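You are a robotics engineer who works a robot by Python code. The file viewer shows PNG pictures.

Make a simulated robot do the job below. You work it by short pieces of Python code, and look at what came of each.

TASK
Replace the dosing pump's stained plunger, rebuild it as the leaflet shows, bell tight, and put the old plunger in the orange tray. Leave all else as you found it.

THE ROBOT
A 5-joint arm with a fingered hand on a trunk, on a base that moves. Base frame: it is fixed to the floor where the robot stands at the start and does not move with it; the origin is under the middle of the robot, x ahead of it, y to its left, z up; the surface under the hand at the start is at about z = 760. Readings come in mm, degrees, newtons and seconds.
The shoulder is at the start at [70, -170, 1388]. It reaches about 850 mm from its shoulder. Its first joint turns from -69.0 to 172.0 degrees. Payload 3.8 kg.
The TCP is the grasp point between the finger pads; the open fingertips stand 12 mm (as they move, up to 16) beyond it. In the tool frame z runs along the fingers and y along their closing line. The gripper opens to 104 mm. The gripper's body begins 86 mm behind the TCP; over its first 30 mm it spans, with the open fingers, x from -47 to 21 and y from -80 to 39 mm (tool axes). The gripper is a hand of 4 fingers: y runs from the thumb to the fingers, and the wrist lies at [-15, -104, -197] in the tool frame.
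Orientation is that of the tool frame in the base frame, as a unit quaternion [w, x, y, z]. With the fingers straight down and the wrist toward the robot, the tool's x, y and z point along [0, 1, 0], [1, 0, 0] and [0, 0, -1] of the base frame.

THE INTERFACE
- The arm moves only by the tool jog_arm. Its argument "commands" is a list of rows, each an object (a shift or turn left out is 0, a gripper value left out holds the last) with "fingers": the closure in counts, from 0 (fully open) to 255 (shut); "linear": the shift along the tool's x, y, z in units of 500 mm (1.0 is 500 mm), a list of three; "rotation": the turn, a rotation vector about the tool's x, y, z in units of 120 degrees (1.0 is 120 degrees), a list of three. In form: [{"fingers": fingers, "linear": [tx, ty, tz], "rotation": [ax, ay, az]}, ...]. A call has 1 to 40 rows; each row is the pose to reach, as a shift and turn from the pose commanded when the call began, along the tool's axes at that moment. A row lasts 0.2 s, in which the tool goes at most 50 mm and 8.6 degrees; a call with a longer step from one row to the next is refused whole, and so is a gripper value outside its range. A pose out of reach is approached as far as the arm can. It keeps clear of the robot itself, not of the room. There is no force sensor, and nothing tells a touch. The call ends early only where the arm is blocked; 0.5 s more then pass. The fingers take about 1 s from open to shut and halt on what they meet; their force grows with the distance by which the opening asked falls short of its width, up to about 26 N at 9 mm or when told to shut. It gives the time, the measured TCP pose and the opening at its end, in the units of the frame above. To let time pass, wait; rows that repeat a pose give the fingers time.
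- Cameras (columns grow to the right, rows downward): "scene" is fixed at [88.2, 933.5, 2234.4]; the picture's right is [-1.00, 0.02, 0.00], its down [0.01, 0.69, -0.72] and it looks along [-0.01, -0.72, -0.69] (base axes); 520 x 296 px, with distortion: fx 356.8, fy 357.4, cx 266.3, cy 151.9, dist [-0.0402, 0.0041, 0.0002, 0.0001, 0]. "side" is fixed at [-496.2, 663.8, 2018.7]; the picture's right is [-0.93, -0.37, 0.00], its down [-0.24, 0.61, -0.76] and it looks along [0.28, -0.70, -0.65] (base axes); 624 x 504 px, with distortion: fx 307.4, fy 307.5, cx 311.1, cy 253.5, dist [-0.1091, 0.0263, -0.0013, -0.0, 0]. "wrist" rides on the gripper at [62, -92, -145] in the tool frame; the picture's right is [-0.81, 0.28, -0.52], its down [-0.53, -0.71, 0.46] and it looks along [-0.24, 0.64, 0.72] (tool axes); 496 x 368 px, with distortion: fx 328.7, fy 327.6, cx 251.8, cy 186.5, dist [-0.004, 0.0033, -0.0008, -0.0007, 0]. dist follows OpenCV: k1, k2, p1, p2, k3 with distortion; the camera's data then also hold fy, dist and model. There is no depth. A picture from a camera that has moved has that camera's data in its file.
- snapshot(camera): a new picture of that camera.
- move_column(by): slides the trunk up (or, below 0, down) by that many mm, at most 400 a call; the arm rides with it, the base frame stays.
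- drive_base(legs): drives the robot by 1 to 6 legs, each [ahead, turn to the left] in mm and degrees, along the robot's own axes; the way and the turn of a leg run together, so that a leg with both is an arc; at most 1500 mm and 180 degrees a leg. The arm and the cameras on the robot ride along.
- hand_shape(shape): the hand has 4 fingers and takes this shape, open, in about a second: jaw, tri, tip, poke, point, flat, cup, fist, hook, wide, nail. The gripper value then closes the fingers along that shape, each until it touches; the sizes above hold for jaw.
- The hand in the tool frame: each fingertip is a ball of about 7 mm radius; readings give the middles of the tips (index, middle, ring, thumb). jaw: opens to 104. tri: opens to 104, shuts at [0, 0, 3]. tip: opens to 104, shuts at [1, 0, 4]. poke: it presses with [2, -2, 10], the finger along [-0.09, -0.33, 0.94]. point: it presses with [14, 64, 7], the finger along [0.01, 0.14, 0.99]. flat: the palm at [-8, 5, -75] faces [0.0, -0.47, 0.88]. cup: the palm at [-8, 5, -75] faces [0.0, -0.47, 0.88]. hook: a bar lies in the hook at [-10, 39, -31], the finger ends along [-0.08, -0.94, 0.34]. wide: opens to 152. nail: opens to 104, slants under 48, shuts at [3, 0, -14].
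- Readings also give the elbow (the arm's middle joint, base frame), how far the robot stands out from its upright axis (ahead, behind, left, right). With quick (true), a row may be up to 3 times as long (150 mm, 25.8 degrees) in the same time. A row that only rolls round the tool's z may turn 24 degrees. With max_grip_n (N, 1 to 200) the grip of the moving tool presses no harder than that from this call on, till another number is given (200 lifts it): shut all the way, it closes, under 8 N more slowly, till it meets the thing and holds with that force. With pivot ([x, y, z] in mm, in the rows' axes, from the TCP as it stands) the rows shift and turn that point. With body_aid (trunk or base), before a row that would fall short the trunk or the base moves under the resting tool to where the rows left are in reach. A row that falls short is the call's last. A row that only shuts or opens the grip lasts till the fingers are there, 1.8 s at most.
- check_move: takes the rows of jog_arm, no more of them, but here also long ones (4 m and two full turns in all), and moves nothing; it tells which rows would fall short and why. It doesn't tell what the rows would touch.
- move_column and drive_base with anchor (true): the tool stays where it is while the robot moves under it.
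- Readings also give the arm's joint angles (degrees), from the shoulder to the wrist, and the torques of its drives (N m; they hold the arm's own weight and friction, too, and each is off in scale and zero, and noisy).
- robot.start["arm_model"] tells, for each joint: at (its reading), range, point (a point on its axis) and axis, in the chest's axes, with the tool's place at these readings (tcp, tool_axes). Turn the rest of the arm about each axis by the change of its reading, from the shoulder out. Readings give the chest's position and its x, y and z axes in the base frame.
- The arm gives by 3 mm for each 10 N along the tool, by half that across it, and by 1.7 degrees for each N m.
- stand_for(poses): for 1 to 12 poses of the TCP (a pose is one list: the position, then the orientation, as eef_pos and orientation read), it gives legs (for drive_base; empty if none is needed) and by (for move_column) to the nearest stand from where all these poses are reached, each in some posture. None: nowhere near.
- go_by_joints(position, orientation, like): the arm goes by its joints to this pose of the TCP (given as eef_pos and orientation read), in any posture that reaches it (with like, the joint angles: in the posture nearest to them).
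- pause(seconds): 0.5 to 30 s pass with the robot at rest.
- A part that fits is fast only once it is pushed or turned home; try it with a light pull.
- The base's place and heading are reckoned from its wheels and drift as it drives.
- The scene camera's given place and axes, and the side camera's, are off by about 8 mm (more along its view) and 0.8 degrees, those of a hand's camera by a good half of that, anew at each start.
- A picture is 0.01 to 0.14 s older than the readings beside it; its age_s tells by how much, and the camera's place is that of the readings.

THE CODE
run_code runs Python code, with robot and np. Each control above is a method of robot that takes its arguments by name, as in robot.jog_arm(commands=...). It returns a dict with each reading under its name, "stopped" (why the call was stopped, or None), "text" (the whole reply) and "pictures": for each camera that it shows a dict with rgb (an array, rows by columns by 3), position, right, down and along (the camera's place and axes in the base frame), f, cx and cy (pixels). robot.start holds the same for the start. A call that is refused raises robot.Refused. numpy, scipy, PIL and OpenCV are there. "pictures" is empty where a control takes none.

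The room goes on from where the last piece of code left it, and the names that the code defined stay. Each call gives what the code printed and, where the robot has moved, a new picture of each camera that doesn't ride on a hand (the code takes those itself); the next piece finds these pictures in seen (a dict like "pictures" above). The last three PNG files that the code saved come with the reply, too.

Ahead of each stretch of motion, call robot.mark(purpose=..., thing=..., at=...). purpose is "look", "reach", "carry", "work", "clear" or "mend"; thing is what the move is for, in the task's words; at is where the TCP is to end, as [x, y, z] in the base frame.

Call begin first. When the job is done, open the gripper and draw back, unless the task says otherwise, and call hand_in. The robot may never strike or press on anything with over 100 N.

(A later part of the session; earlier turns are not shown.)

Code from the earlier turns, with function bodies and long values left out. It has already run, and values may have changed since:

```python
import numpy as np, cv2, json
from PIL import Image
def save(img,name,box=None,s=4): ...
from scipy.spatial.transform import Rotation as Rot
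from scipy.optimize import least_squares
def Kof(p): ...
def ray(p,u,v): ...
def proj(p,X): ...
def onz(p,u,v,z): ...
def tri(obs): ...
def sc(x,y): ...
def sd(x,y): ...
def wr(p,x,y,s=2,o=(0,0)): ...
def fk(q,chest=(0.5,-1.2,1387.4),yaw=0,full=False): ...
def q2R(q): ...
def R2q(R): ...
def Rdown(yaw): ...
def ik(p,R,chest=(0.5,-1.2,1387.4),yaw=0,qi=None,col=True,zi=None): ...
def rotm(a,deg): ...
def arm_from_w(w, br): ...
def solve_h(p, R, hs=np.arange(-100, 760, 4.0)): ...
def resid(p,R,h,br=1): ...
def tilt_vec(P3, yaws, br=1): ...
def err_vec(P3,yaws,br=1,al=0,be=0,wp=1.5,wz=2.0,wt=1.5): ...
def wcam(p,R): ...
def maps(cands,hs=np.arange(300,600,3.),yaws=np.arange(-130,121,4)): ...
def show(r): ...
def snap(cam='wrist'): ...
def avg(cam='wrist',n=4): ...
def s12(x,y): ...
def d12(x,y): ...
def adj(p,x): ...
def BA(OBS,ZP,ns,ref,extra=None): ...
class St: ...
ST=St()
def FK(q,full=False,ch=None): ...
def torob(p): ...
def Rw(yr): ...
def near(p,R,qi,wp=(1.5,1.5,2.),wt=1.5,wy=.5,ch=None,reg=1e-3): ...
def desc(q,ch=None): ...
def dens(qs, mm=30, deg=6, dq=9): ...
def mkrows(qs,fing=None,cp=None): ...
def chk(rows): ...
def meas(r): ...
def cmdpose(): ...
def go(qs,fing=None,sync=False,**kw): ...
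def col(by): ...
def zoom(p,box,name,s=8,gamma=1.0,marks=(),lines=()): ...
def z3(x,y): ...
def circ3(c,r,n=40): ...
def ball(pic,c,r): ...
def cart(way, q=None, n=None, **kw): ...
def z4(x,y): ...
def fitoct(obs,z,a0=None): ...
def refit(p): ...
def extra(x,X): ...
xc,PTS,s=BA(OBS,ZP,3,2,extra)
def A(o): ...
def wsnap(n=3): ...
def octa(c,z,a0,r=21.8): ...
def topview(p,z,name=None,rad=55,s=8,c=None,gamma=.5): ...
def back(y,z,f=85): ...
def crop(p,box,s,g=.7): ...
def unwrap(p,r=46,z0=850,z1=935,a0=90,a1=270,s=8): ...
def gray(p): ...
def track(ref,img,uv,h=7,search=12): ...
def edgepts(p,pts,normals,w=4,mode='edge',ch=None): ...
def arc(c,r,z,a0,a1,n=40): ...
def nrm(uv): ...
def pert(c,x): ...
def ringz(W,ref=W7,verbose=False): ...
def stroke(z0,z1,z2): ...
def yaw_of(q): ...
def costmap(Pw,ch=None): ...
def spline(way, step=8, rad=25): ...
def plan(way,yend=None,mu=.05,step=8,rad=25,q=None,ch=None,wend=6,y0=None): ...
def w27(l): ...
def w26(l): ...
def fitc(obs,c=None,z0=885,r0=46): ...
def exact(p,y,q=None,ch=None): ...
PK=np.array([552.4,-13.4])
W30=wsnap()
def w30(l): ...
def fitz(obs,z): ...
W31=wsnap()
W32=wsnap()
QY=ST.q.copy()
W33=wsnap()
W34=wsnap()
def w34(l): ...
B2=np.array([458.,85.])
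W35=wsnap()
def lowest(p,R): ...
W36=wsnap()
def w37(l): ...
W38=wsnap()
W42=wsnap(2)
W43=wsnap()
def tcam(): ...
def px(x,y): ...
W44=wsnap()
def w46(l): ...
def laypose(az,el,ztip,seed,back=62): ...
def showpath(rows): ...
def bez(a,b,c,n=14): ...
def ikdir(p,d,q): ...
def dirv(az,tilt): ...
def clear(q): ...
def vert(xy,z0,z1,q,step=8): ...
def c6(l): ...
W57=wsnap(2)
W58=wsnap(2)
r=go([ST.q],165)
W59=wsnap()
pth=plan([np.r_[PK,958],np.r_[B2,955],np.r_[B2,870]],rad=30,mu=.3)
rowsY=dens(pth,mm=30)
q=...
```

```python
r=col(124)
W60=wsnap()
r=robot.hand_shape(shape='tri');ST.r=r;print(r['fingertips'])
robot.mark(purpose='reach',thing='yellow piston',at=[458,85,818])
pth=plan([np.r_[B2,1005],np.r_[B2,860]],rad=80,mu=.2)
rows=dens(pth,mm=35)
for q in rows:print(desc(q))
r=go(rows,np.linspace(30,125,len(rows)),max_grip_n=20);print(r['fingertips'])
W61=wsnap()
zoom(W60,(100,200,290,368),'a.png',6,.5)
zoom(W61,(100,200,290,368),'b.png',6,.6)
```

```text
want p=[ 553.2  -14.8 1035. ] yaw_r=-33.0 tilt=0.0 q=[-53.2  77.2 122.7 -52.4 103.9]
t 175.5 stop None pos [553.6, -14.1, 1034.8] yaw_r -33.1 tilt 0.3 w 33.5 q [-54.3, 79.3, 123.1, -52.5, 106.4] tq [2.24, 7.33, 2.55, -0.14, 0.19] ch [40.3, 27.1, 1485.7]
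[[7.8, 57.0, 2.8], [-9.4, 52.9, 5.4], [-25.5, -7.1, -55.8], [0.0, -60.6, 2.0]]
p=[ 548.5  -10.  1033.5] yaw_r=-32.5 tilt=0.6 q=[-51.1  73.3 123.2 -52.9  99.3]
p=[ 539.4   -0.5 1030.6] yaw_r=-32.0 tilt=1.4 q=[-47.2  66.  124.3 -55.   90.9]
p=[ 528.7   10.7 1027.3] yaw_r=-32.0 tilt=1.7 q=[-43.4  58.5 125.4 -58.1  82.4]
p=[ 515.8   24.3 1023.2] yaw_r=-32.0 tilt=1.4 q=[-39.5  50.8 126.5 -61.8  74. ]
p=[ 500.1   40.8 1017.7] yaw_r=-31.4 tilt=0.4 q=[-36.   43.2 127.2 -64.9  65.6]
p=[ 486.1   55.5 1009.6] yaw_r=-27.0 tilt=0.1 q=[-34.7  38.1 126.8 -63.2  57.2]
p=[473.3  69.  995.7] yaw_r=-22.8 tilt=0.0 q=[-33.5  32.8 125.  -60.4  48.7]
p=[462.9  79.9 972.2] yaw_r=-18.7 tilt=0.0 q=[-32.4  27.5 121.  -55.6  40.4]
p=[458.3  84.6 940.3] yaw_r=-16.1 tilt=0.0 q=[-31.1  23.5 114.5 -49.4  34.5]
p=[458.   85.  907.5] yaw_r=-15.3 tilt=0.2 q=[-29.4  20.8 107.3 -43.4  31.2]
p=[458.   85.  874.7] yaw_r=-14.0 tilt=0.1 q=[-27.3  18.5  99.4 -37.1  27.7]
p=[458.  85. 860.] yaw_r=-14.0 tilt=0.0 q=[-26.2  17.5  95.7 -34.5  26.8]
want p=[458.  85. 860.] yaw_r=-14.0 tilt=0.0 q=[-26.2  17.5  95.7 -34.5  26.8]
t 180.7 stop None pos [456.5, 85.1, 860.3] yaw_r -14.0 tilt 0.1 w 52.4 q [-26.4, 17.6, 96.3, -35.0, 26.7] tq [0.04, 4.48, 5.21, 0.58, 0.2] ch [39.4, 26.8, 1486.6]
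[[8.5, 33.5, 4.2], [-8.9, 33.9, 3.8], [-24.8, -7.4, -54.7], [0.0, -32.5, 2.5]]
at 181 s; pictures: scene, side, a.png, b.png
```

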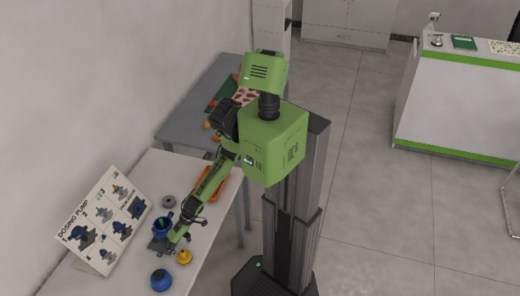

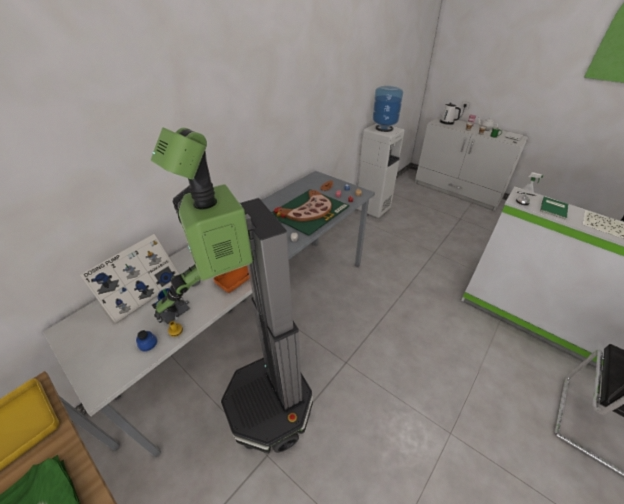

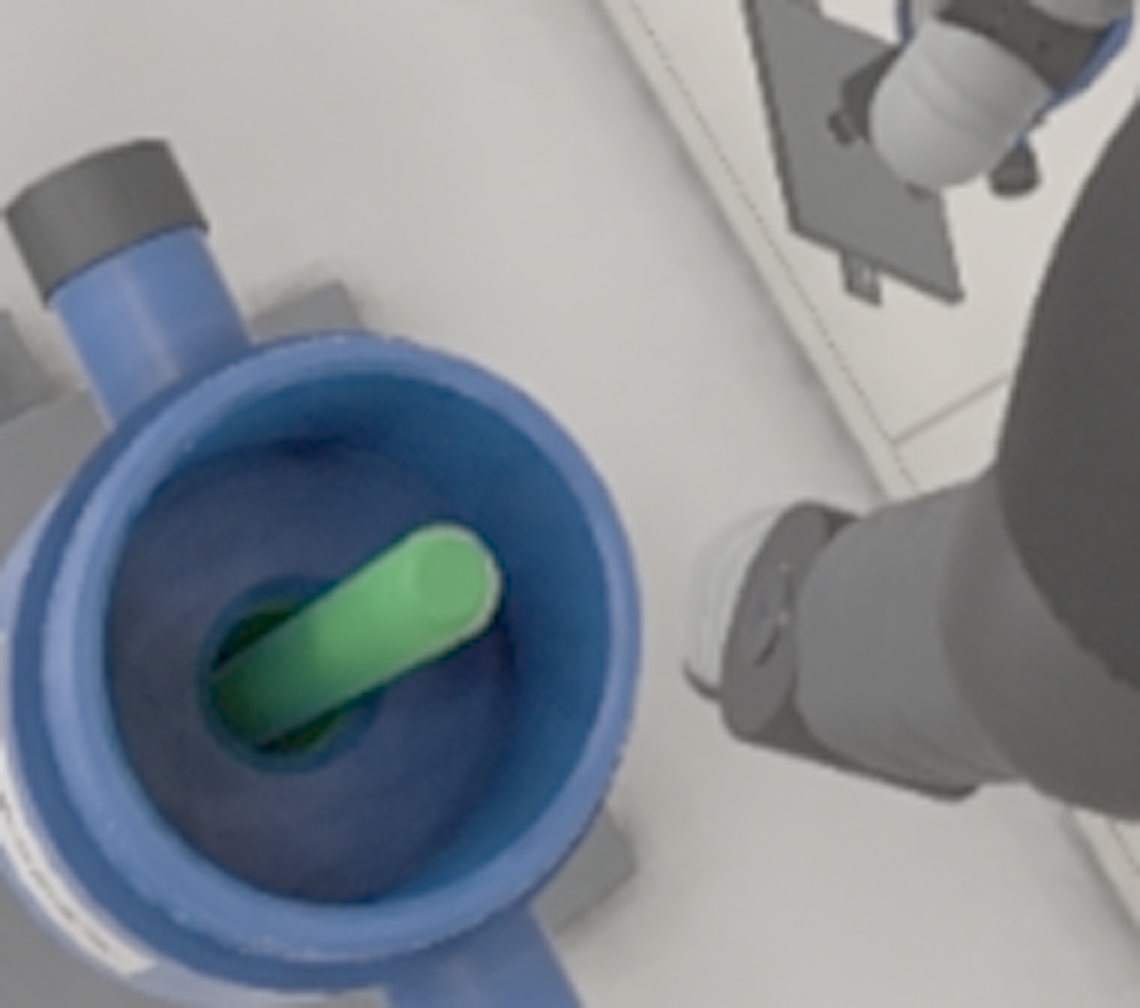

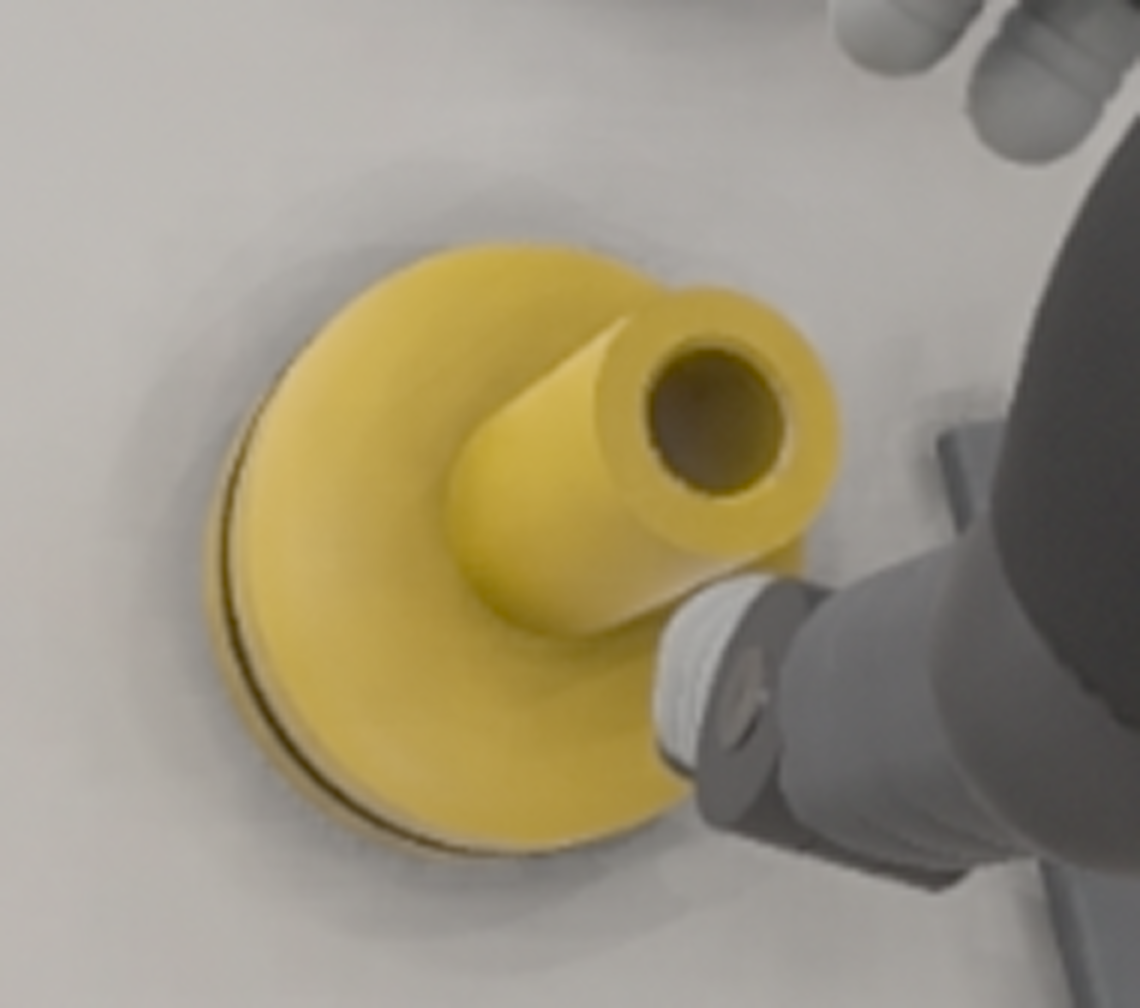

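```python
t60=A(wr(W60,450,574,6,(100,200)));t59=A(wr(W59,718,355,5,(120,170)));print('new top',tri([t59,t60]),[onz(*t60,z) for z in(925,927)],onz(*t59,927))
print('old top',tri([w37([(530,458)])[0],A(wr(W38,717,375,5,(120,170)))]),tri([A(wr(W42,702,377,5,(120,170))),A(wr(W43,562,468,5,(120,170)))]))
print('hole60',fitz([A(wr(W60,x,y,6,(100,200))) for x,y in((285,600),(235,620),(211,680),(235,733),(280,752),(330,730))],855))
def w61(l):return [A(wr(W61,x,y,6,(100,200))) for x,y in l]
stp=w61([(710,287),(790,318),(838,410),(815,505),(730,557),(640,510),(597,410),(630,320)])
dt=w61([(520,241),(660,282),(380,280),(285,390),(250,520),(275,660),(380,790),(520,845),(690,800)])
for z in(822,825,828):print(z,fitz(stp,z),fitz(dt,z-44))
print('top tri',tri([A(wr(W61,716,420,6,(100,200))),A(wr(W36,692,396,5,(120,170)))]))
```

```text
new top (array([551.7, -11.6, 929.4]), [0.4, 0.4]) [array([553.3, -12.5, 925. ]), array([552.5, -12.3, 927. ])] [553.7 -11.8 927. ]
old top (array([553.7, -12.7, 926.4]), [0.4, 0.4]) (array([554.2, -12.7, 923.9]), [0.1, 0.1])
hole60 [552.1 -12.2  11.1]
822 [460.2  86.2  13.9] [459.2  85.7  35.2]
825 [458.4  86.1  13.7] [457.8  85.7  34.8]
828 [456.6  86.1  13.5] [456.3  85.6  34.3]
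top tri (array([456. ,  86.1, 827.6]), [0.1, 0.1])
at 181 s; pictures: none, as the robot has not moved
```

```python
G2=np.array([457.2,84.8])
pv=vert(G2,860,817,ST.q)
rows=dens(pv,mm=18)
r=go(rows,125)
r=go([ST.q],255,max_grip_n=20);print(r['fingertips'])
W62=wsnap()
robot.mark(purpose='carry',thing='yellow piston',at=[552.4,-13.4,1009])
pth=plan([np.r_[G2,1005],np.r_[PK,1009]],rad=55,yend=yaw_of(QY),mu=.25);pth[-1]=QY
rows=dens(pth,mm=30)
for q in rows:print(desc(q),np.linalg.norm(FK(q)[0][:2]-PK).round())
r=go(rows,255);print(r['fingertips'])
W63=wsnap()
Image.fromarray(np.hstack([crop(W,(100,190,290,368),5,.6) for W in(W34,W63)])).save('a.png')
Image.fromarray(np.hstack([crop(W,(100,190,290,368),5,.6) for W in(W35,W62)])).save('b.png')
```

```text
want p=[457.2  84.8 817. ] yaw_r=-13.3 tilt=0.0 q=[-22.5  15.   84.  -26.2  23.5]
t 181.8 stop None pos [456.5, 85.1, 817.3] yaw_r -13.4 tilt 0.2 w 52.8 q [-22.7, 15.0, 84.6, -26.8, 23.6] tq [1.06, 3.9, 4.92, 0.68, 0.14] ch [39.4, 27.1, 1486.6]
want p=[457.2  84.8 817. ] yaw_r=-13.3 tilt=0.0 q=[-22.5  15.   84.  -26.2  23.5]
t 183.9 stop None pos [456.7, 85.0, 817.2] yaw_r -13.5 tilt 0.3 w 19.1 q [-22.6, 15.1, 84.5, -26.8, 23.6] tq [1.43, 3.76, 4.55, 0.68, 0.08] ch [39.4, 27.0, 1486.6]
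[[9.4, 15.0, 3.7], [-9.2, 14.8, 4.0], [-24.3, -7.1, -60.6], [0.7, -19.2, 3.4]]
p=[457.2  84.8 833.4] yaw_r=-13.9 tilt=0.3 q=[-24.   15.9  88.7 -29.6  25.1] 137.0
p=[457.2  84.8 863.2] yaw_r=-14.0 tilt=0.0 q=[-26.6  17.7  96.6 -35.1  27. ] 137.0
p=[457.2  84.8 893.1] yaw_r=-14.1 tilt=0.3 q=[-28.7  19.7 103.9 -40.3  29. ] 137.0
p=[457.2  84.8 922.9] yaw_r=-15.9 tilt=0.3 q=[-30.3  21.9 110.8 -46.4  32.9] 137.0
p=[457.3  84.7 952.8] yaw_r=-16.6 tilt=0.0 q=[-31.6  24.4 117.3 -51.8  35.8] 137.0
p=[462.   79.9 981.6] yaw_r=-19.2 tilt=0.1 q=[-32.7  28.3 123.  -57.5  41.7] 130.0
p=[474.7  66.7 999.6] yaw_r=-23.8 tilt=0.1 q=[-33.7  33.7 125.8 -61.4  50.5] 112.0
p=[ 492.5   48.4 1006.1] yaw_r=-27.5 tilt=0.3 q=[-35.5  39.9 125.6 -61.6  59.4] 86.0
p=[ 513.2   27.  1007.3] yaw_r=-28.0 tilt=1.4 q=[-39.   48.  123.6 -56.9  68.1] 56.0
p=[ 530.8    8.9 1008.1] yaw_r=-25.7 tilt=1.7 q=[-43.5  56.8 120.8 -49.6  76. ] 31.0
p=[ 544.7   -5.6 1008.7] yaw_r=-21.4 tilt=0.9 q=[-48.2  65.8 117.7 -41.8  82.5] 11.0
p=[ 552.4  -13.4 1009. ] yaw_r=-20.6 tilt=0.0 q=[-50.2  69.8 116.2 -39.3  86.1] 0.0
want p=[ 552.4  -13.4 1009. ] yaw_r=-20.6 tilt=0.0 q=[-50.2  69.8 116.2 -39.3  86.1]
t 186.9 stop None pos [552.2, -13.3, 1010.2] yaw_r -21.2 tilt 0.3 w 18.7 q [-50.8, 70.8, 116.8, -39.9, 87.4] tq [2.22, 7.81, 2.81, 0.05, 0.06] ch [39.3, 26.7, 1486.6]
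[[10.1, 15.3, 2.6], [-7.9, 15.6, 4.7], [-25.2, -3.6, -65.7], [0.7, -19.2, 3.4]]
at 187 s; pictures: scene, side, a.png, b.png
```

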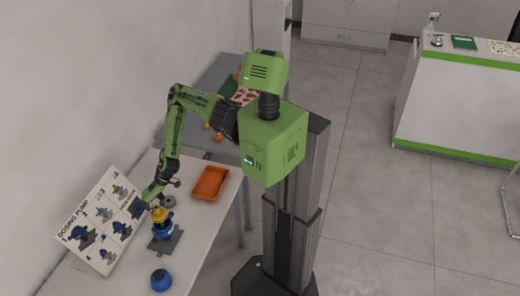

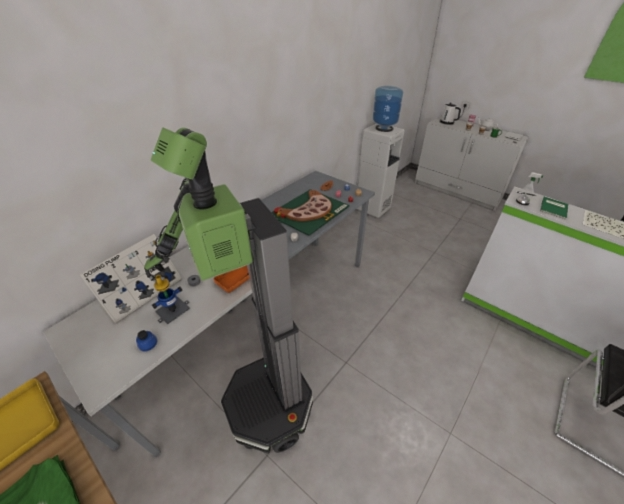

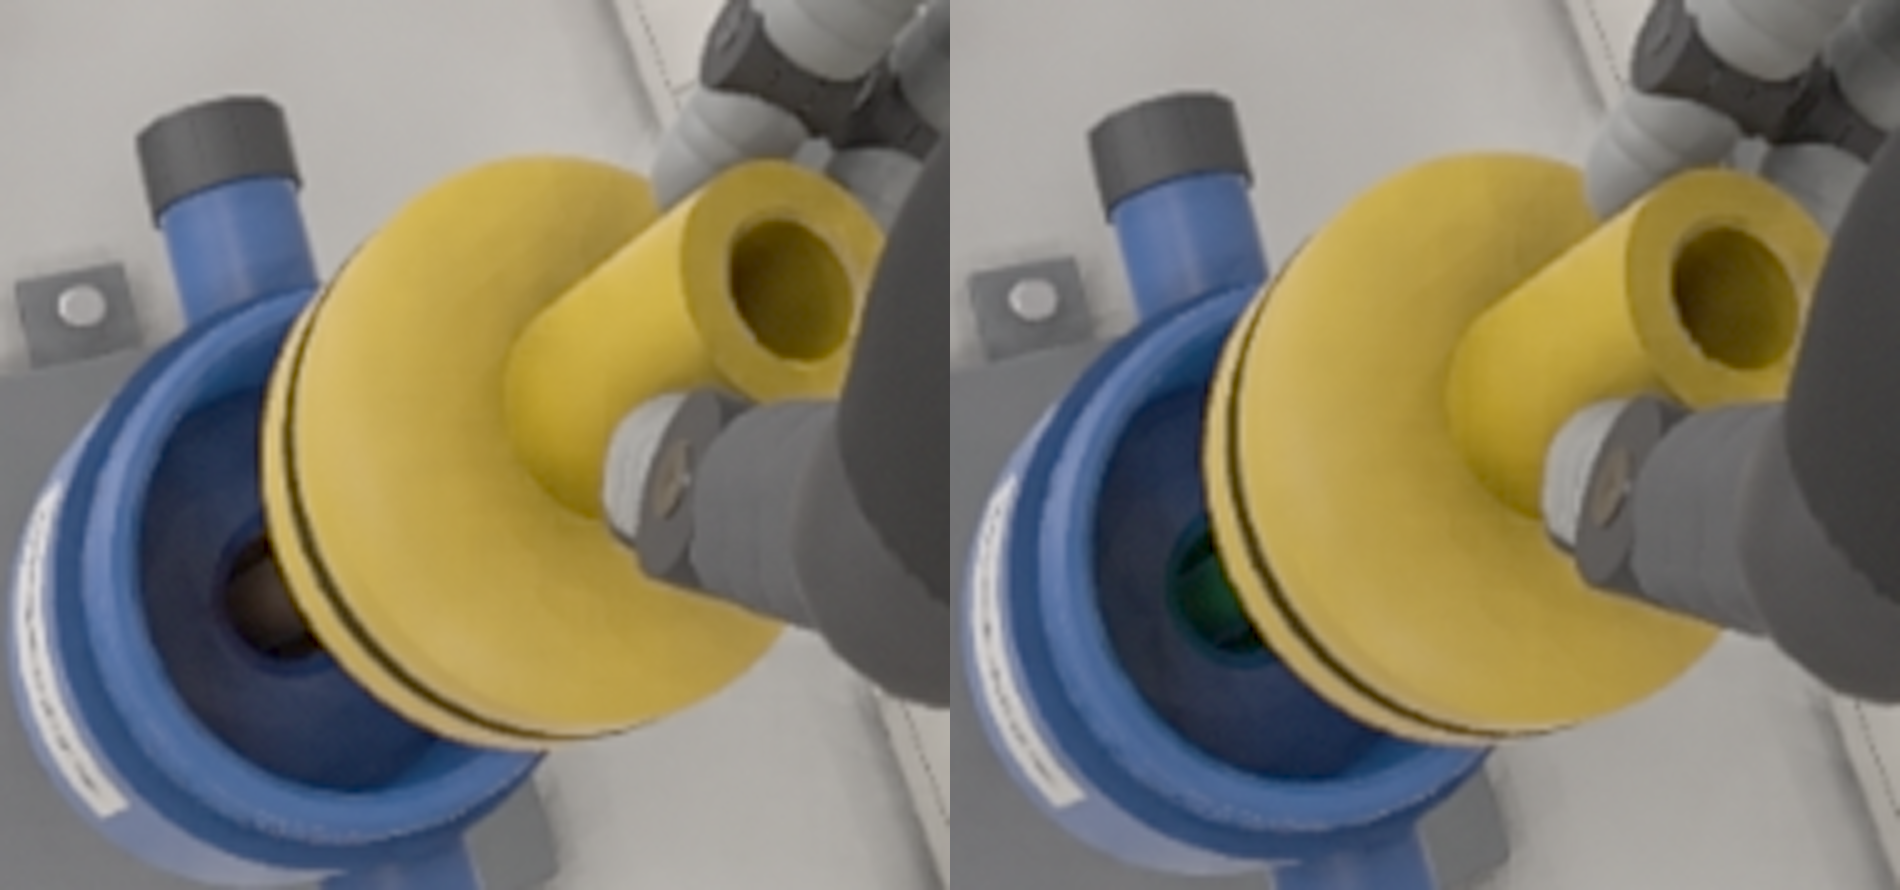

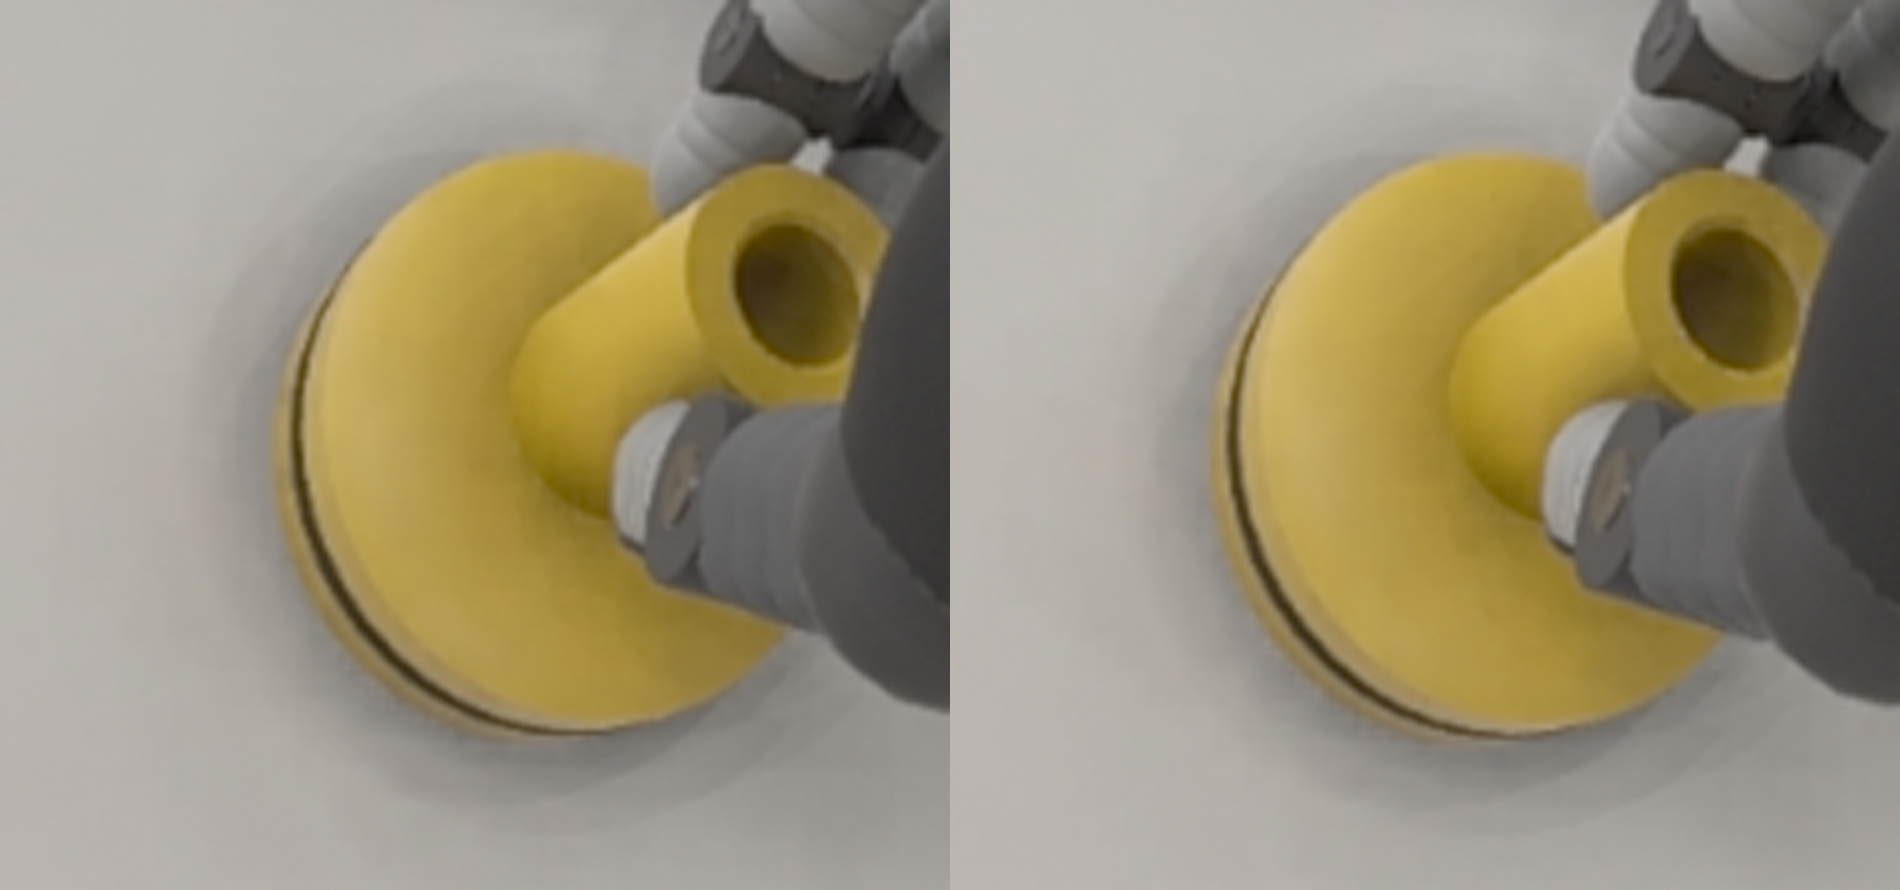

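```python
def fitcirc(W,c,r,z,a0,a1,mode='edge',w=3,it=3,free_r=False,n=50,cam=None):
    ca=adj(W,xc) if cam is None else cam;x=np.array([c[0],c[1],r],float)
    for k in range(it):
        uv=proj(ca,arc(x[:2],x[2],z,a0,a1,n));nn=nrm(uv);d=edgepts(W,uv,nn,w,mode);pts=uv+nn*d[:,None]
        X=np.array([onz(ca,u,v,z) for u,v in pts])
        s=least_squares(lambda y:(np.linalg.norm(X[:,:2]-y[:2],axis=1)-(y[2] if free_r else r))/.15,x,loss='cauchy');x=s.x
    return x,round(float(np.median(np.abs(s.fun))*.15),2),pts
out=[]
for W in(W34,W63):
    dz=0
    a=fitcirc(W,PK,44.6,887,125,245);b=fitcirc(W,PK,35.0,899,130,250,w=2.5);c_=fitcirc(W,PK,35.5,953,140,235);d=fitcirc(W,PK,34.4,970.5,40,110);e=fitcirc(W,(553.5,-12),7.8,1016,0,360,w=2.5)
    print('tp',W['tp'],'shoulder',a[:2],'neck in',b[:2],'disc low',c_[:2],'disc far',d[:2],'bore top',e[:2])
    out.append(np.vstack([k[2] for k in(a,b,c_,d,e)]))
zoom(W63,(100,190,290,368),'a.png',6,.6,marks=out[1][::2])
cp=cmdpose();print(cp[0],FK(ST.q)[0],np.degrees(Rot.from_matrix(cp[1]@FK(ST.q)[1].T).as_rotvec()).round(2).tolist())
```

```text
tp [ 552.4  -13.2 1008.9] shoulder (array([551.7, -12.2,  44.6]), 0.54) neck in (array([551. , -12.4,  35. ]), 0.08) disc low (array([552.9, -13.6,  35.5]), 0.06) disc far (array([552.3, -13.2,  34.4]), 0.05) bore top (array([553.3, -12.8,   7.8]), 0.26)
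tp [ 551.6  -13.4 1010.8] shoulder (array([551. , -11.6,  44.6]), 0.39) neck in (array([551.4, -12.5,  35. ]), 0.09) disc low (array([552.1, -13.3,  35.5]), 0.07) disc far (array([552.4, -12.7,  34.4]), 0.07) bore top (array([552.7, -13.2,   7.8]), 0.1)
[ 552.   -12.9 1010. ] [ 552.4  -13.4 1009. ] [-0.06, 0.11, -0.03]
at 187 s; pictures: scene, side, a.png
```

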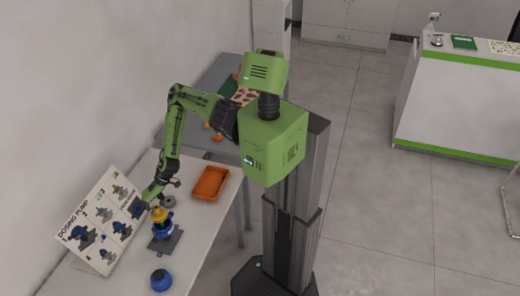

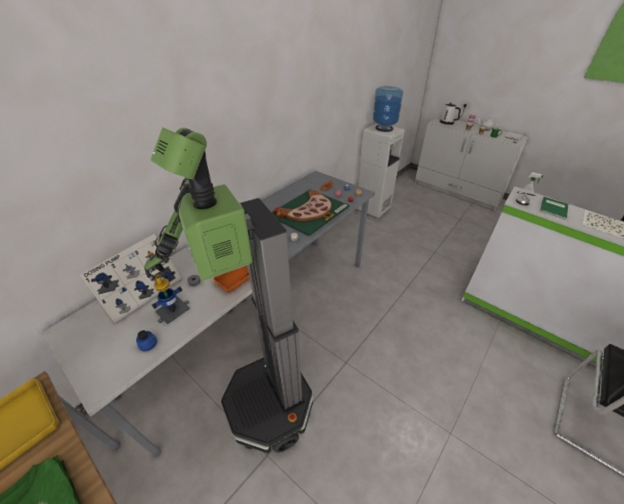

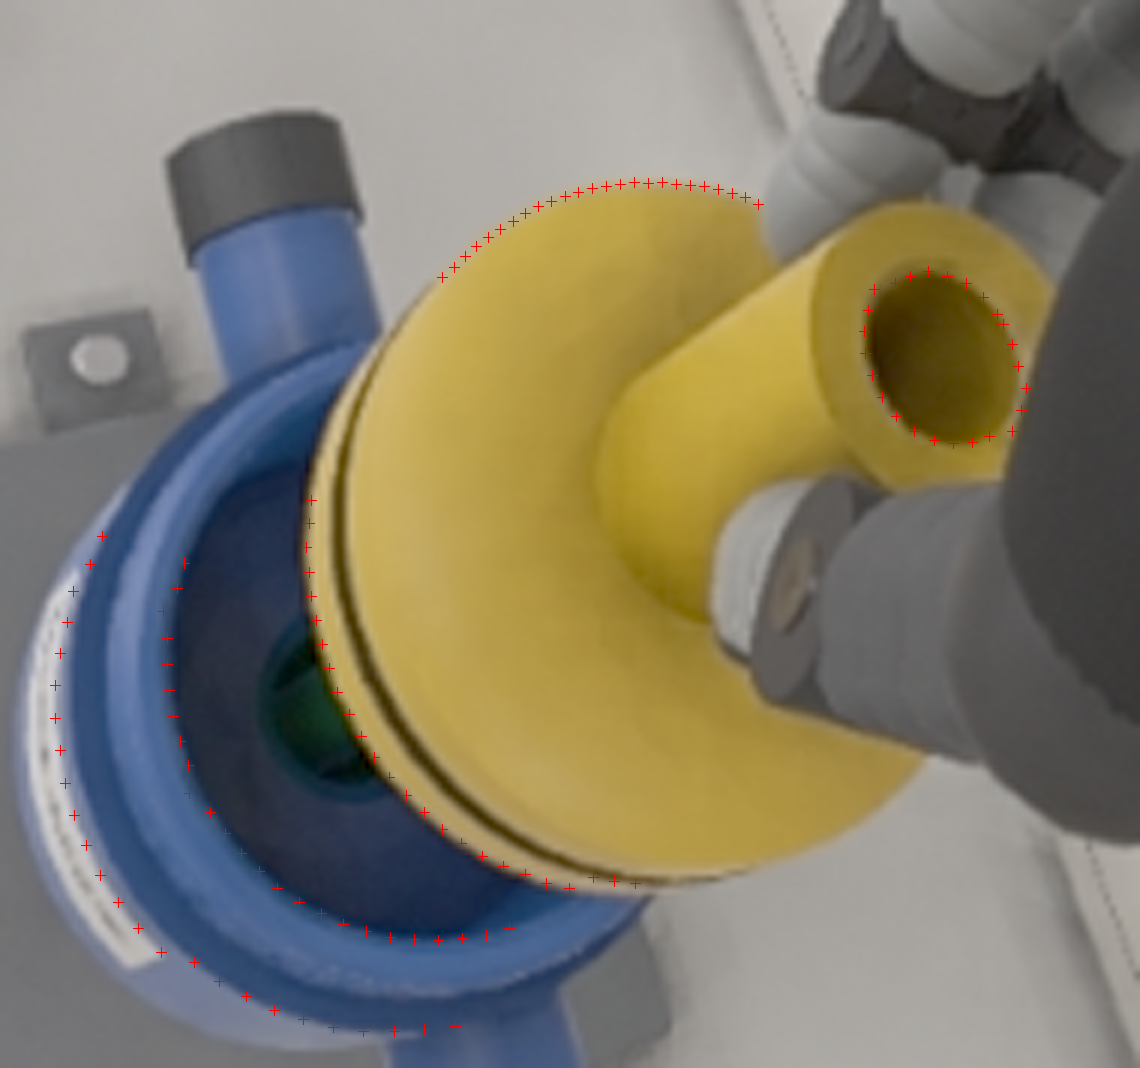

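```python
robot.mark(purpose='work',thing='yellow piston (insert)',at=[552.4,-13.4,916])
r=col(-42);print(r['fingertips'])
W64=wsnap(2)
Image.fromarray(np.hstack([crop(W,(100,190,290,368),5,.6) for W in(W63,W64)])).save('a.png')
```

```text
want p=[552.4 -13.4 967. ] yaw_r=-20.6 tilt=0.0 q=[-50.2  69.8 116.2 -39.3  86.1]
t 188.0 stop None pos [551.5, -13.6, 969.6] yaw_r -20.9 tilt 0.0 w 18.7 q [-50.2, 69.7, 116.5, -39.7, 86.2] tq [2.53, 7.57, 1.87, 0.22, 0.08] ch [39.0, 27.3, 1447.3]
[[10.1, 15.3, 2.6], [-7.9, 15.6, 4.7], [-25.2, -3.6, -65.7], [0.7, -19.2, 3.4]]
at 188 s; pictures: scene, side, a.png
```

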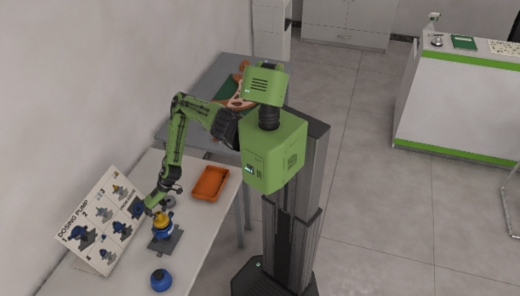

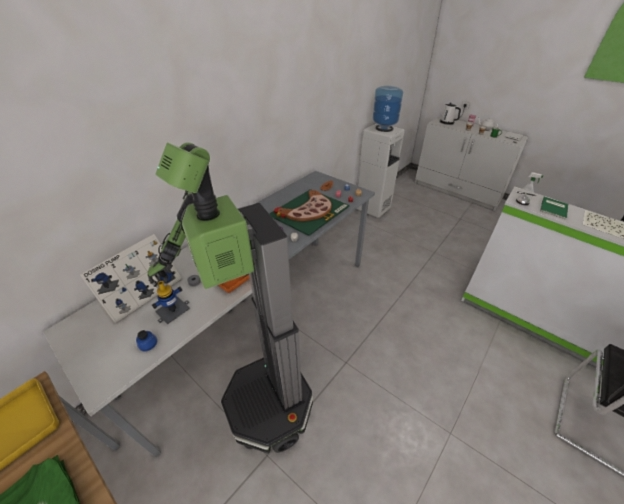

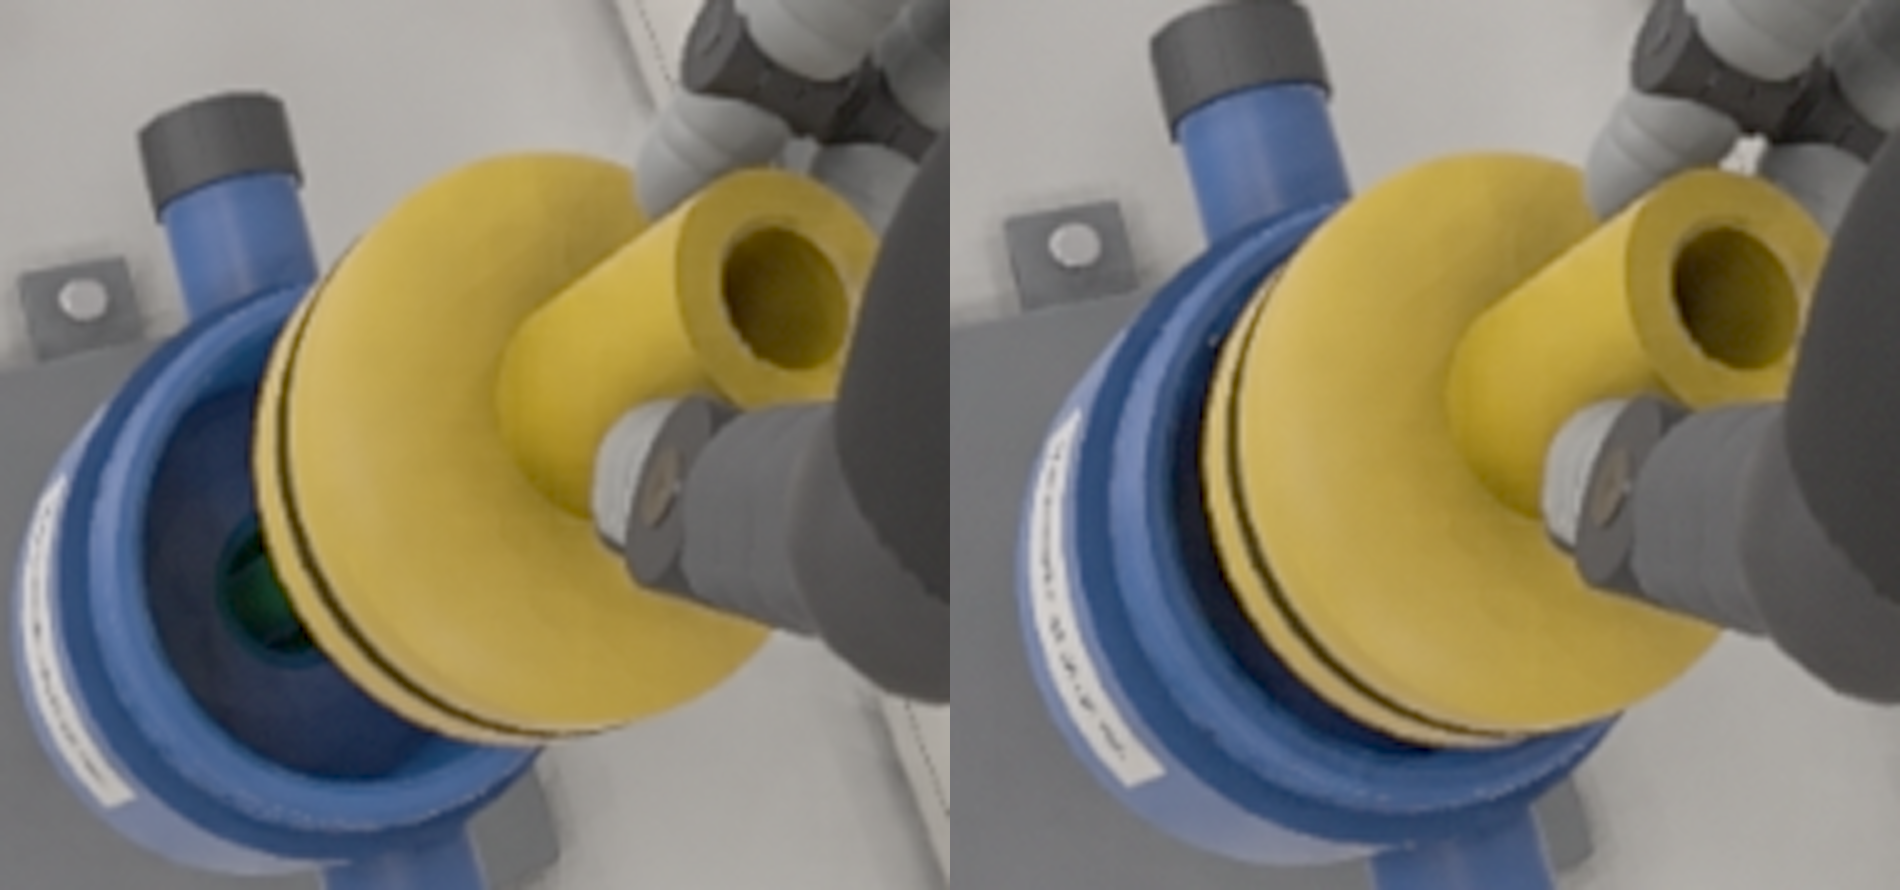

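```python
r=col(-21);print(r['fingertips'])
W65=wsnap(2)
Image.fromarray(np.hstack([crop(W,(120,170,300,368),5,.6) for W in(W33,W65)])).save('a.png')
```

```text
want p=[552.4 -13.4 946. ] yaw_r=-20.6 tilt=0.0 q=[-50.2  69.8 116.2 -39.3  86.1]
t 189.0 stop None pos [551.1, -11.7, 948.1] yaw_r -20.4 tilt 0.1 w 18.0 q [-50.3, 69.9, 116.4, -39.3, 86.0] tq [1.85, 7.27, 2.3, 0.26, 0.04] ch [41.2, 26.9, 1426.0]
[[9.4, 14.9, 4.6], [-9.3, 15.0, 4.1], [-25.2, -3.6, -65.7], [2.6, -17.6, 3.3]]
at 189 s; pictures: scene, side, a.png
```

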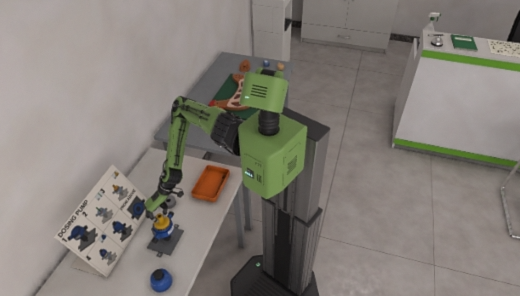

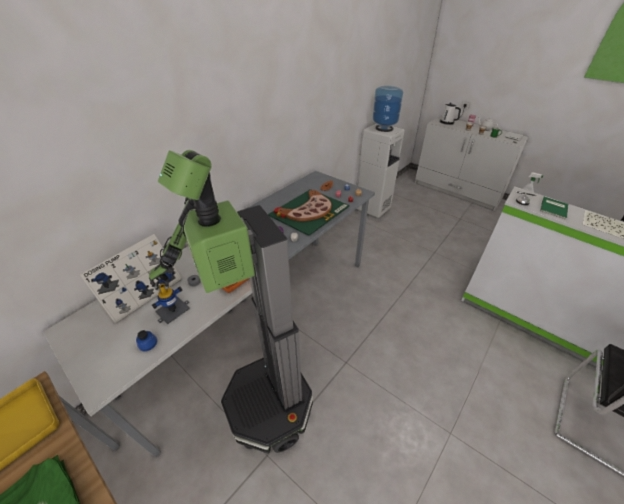

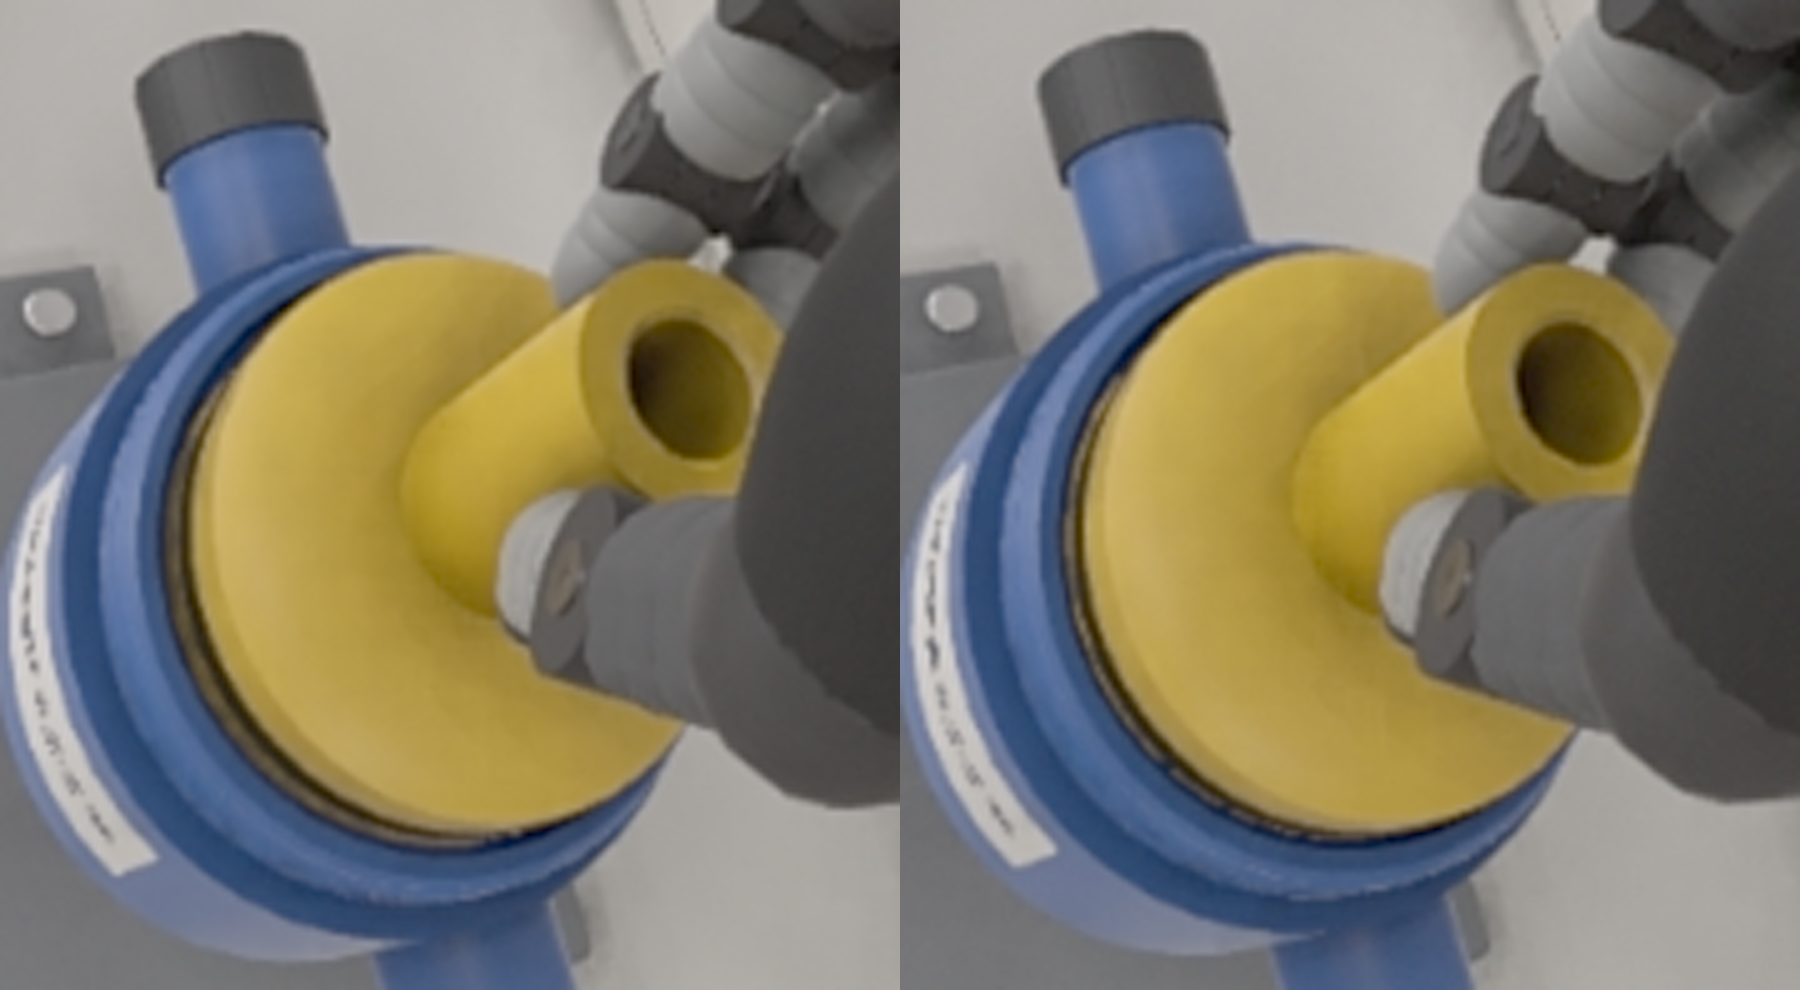

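```python
r=col(-33);print(r['fingertips'])
W66=wsnap(2)
Image.fromarray(np.hstack([crop(W,(120,170,300,368),5,.6) for W in(W32,W66)])).save('a.png')
```

```text
want p=[552.4 -13.4 913. ] yaw_r=-20.6 tilt=0.0 q=[-50.2  69.8 116.2 -39.3  86.1]
t 190.0 stop None pos [550.9, -14.0, 916.1] yaw_r -20.6 tilt 0.2 w 18.4 q [-50.5, 70.5, 116.6, -39.6, 86.7] tq [0.62, 6.37, 2.0, 0.24, 0.05] ch [39.4, 27.4, 1391.8]
[[8.7, 14.7, 3.9], [-9.3, 15.0, 4.1], [-25.2, -3.6, -65.7], [2.3, -18.5, 3.3]]
at 190 s; pictures: scene, side, a.png
```

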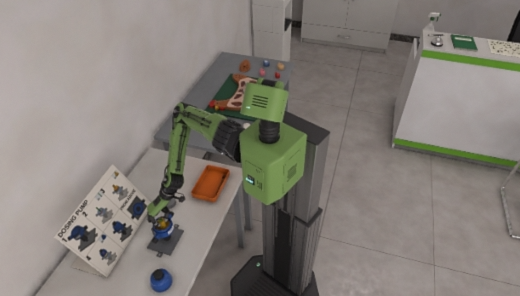

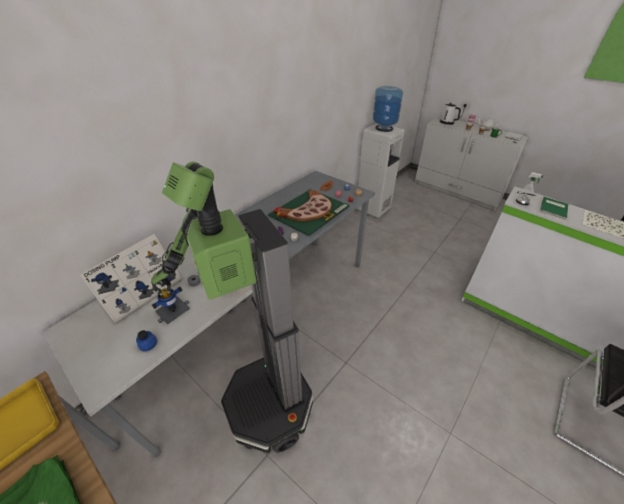

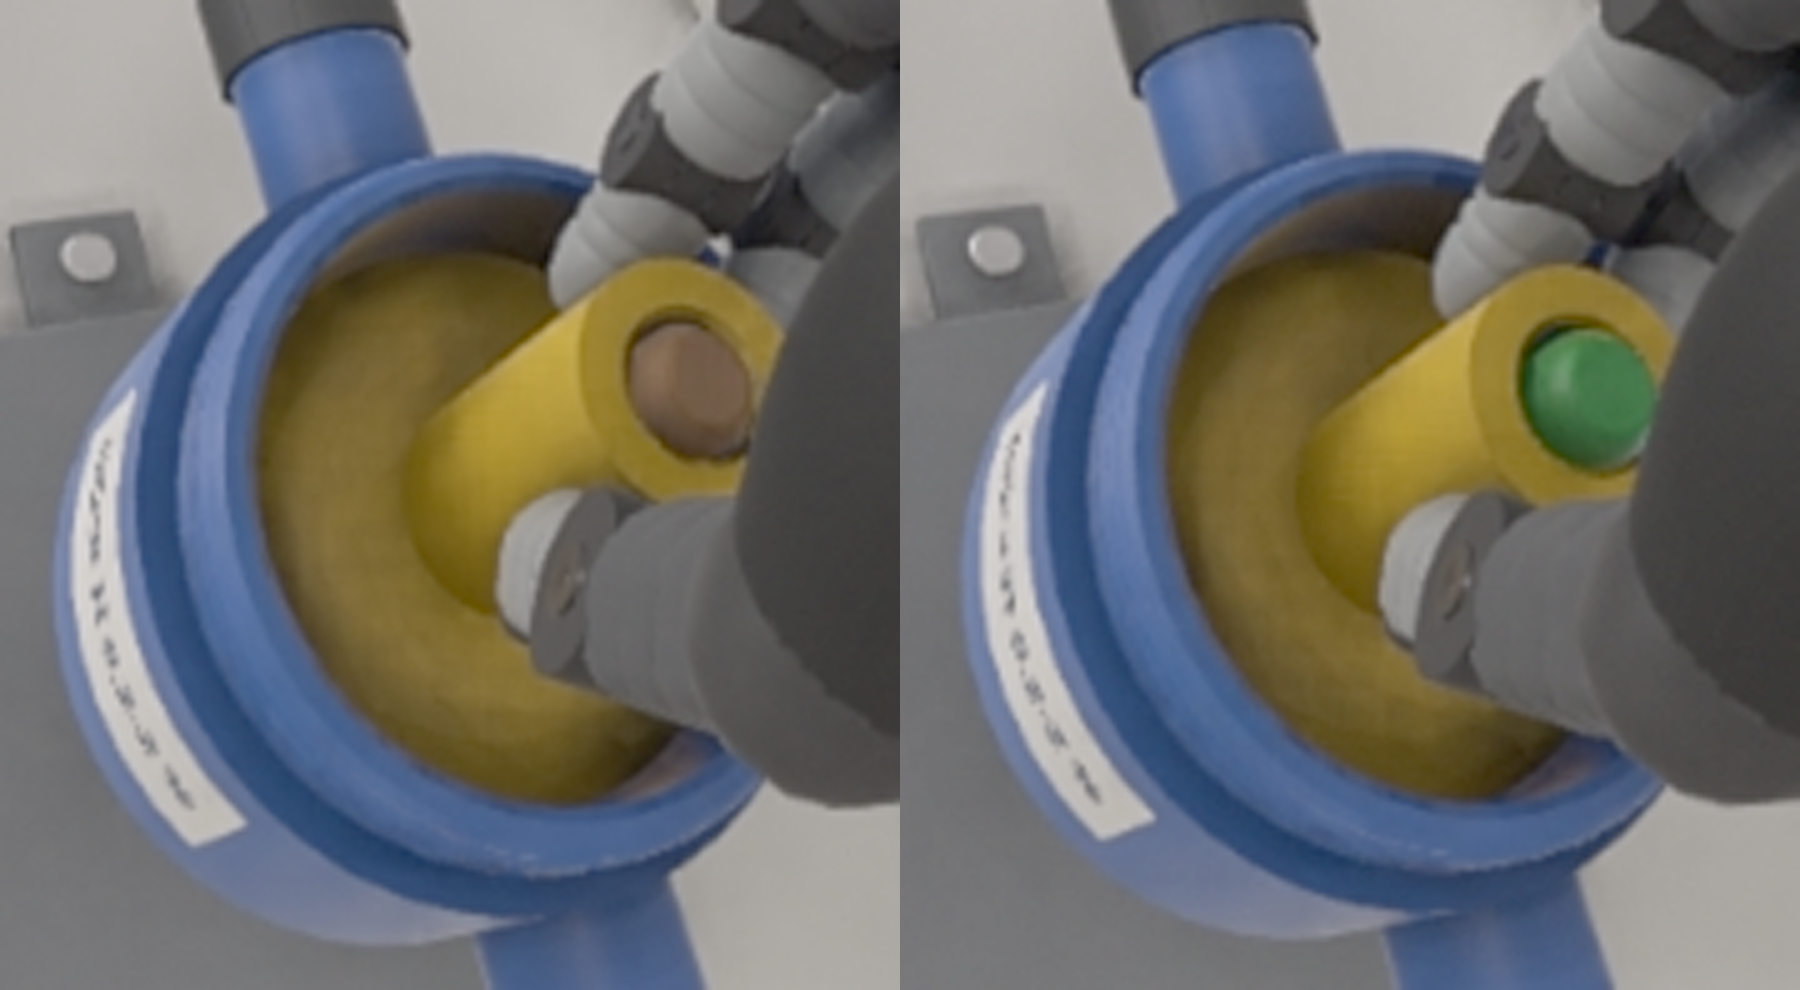

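```python
robot.mark(purpose='clear',thing='yellow piston',at=[552.4,-13.4,1009])
r=go([ST.q],120);print(r['fingertips'])
W67=wsnap()
r=col(96)
W68=wsnap()
Image.fromarray(np.hstack([crop(W,(120,170,300,368),5,.6) for W in(W31,W67)])).save('a.png')
Image.fromarray(np.hstack([crop(W,(100,235,230,368),7,.6) for W in(W30,W68)])).save('b.png')
```

```text
want p=[552.4 -13.4 913. ] yaw_r=-20.6 tilt=0.0 q=[-50.2  69.8 116.2 -39.3  86.1]
t 191.5 stop None pos [550.7, -13.0, 913.8] yaw_r -20.6 tilt 0.0 w 53.9 q [-50.4, 70.0, 116.4, -39.3, 86.2] tq [1.3, 8.04, 2.41, 0.14, 0.13] ch [40.4, 26.3, 1393.7]
[[8.9, 34.1, 3.9], [-8.6, 36.1, 4.1], [-25.8, -6.6, -56.0], [0.0, -35.6, 3.2]]
want p=[ 552.4  -13.4 1009. ] yaw_r=-20.6 tilt=0.0 q=[-50.2  69.8 116.2 -39.3  86.1]
t 193.2 stop None pos [552.6, -14.5, 1009.5] yaw_r -20.5 tilt 0.3 w 54.6 q [-50.8, 70.8, 116.6, -39.4, 87.1] tq [1.06, 7.85, 2.46, 0.03, 0.14] ch [39.6, 25.7, 1486.9]
at 193 s; pictures: scene, side, a.png, b.png
```

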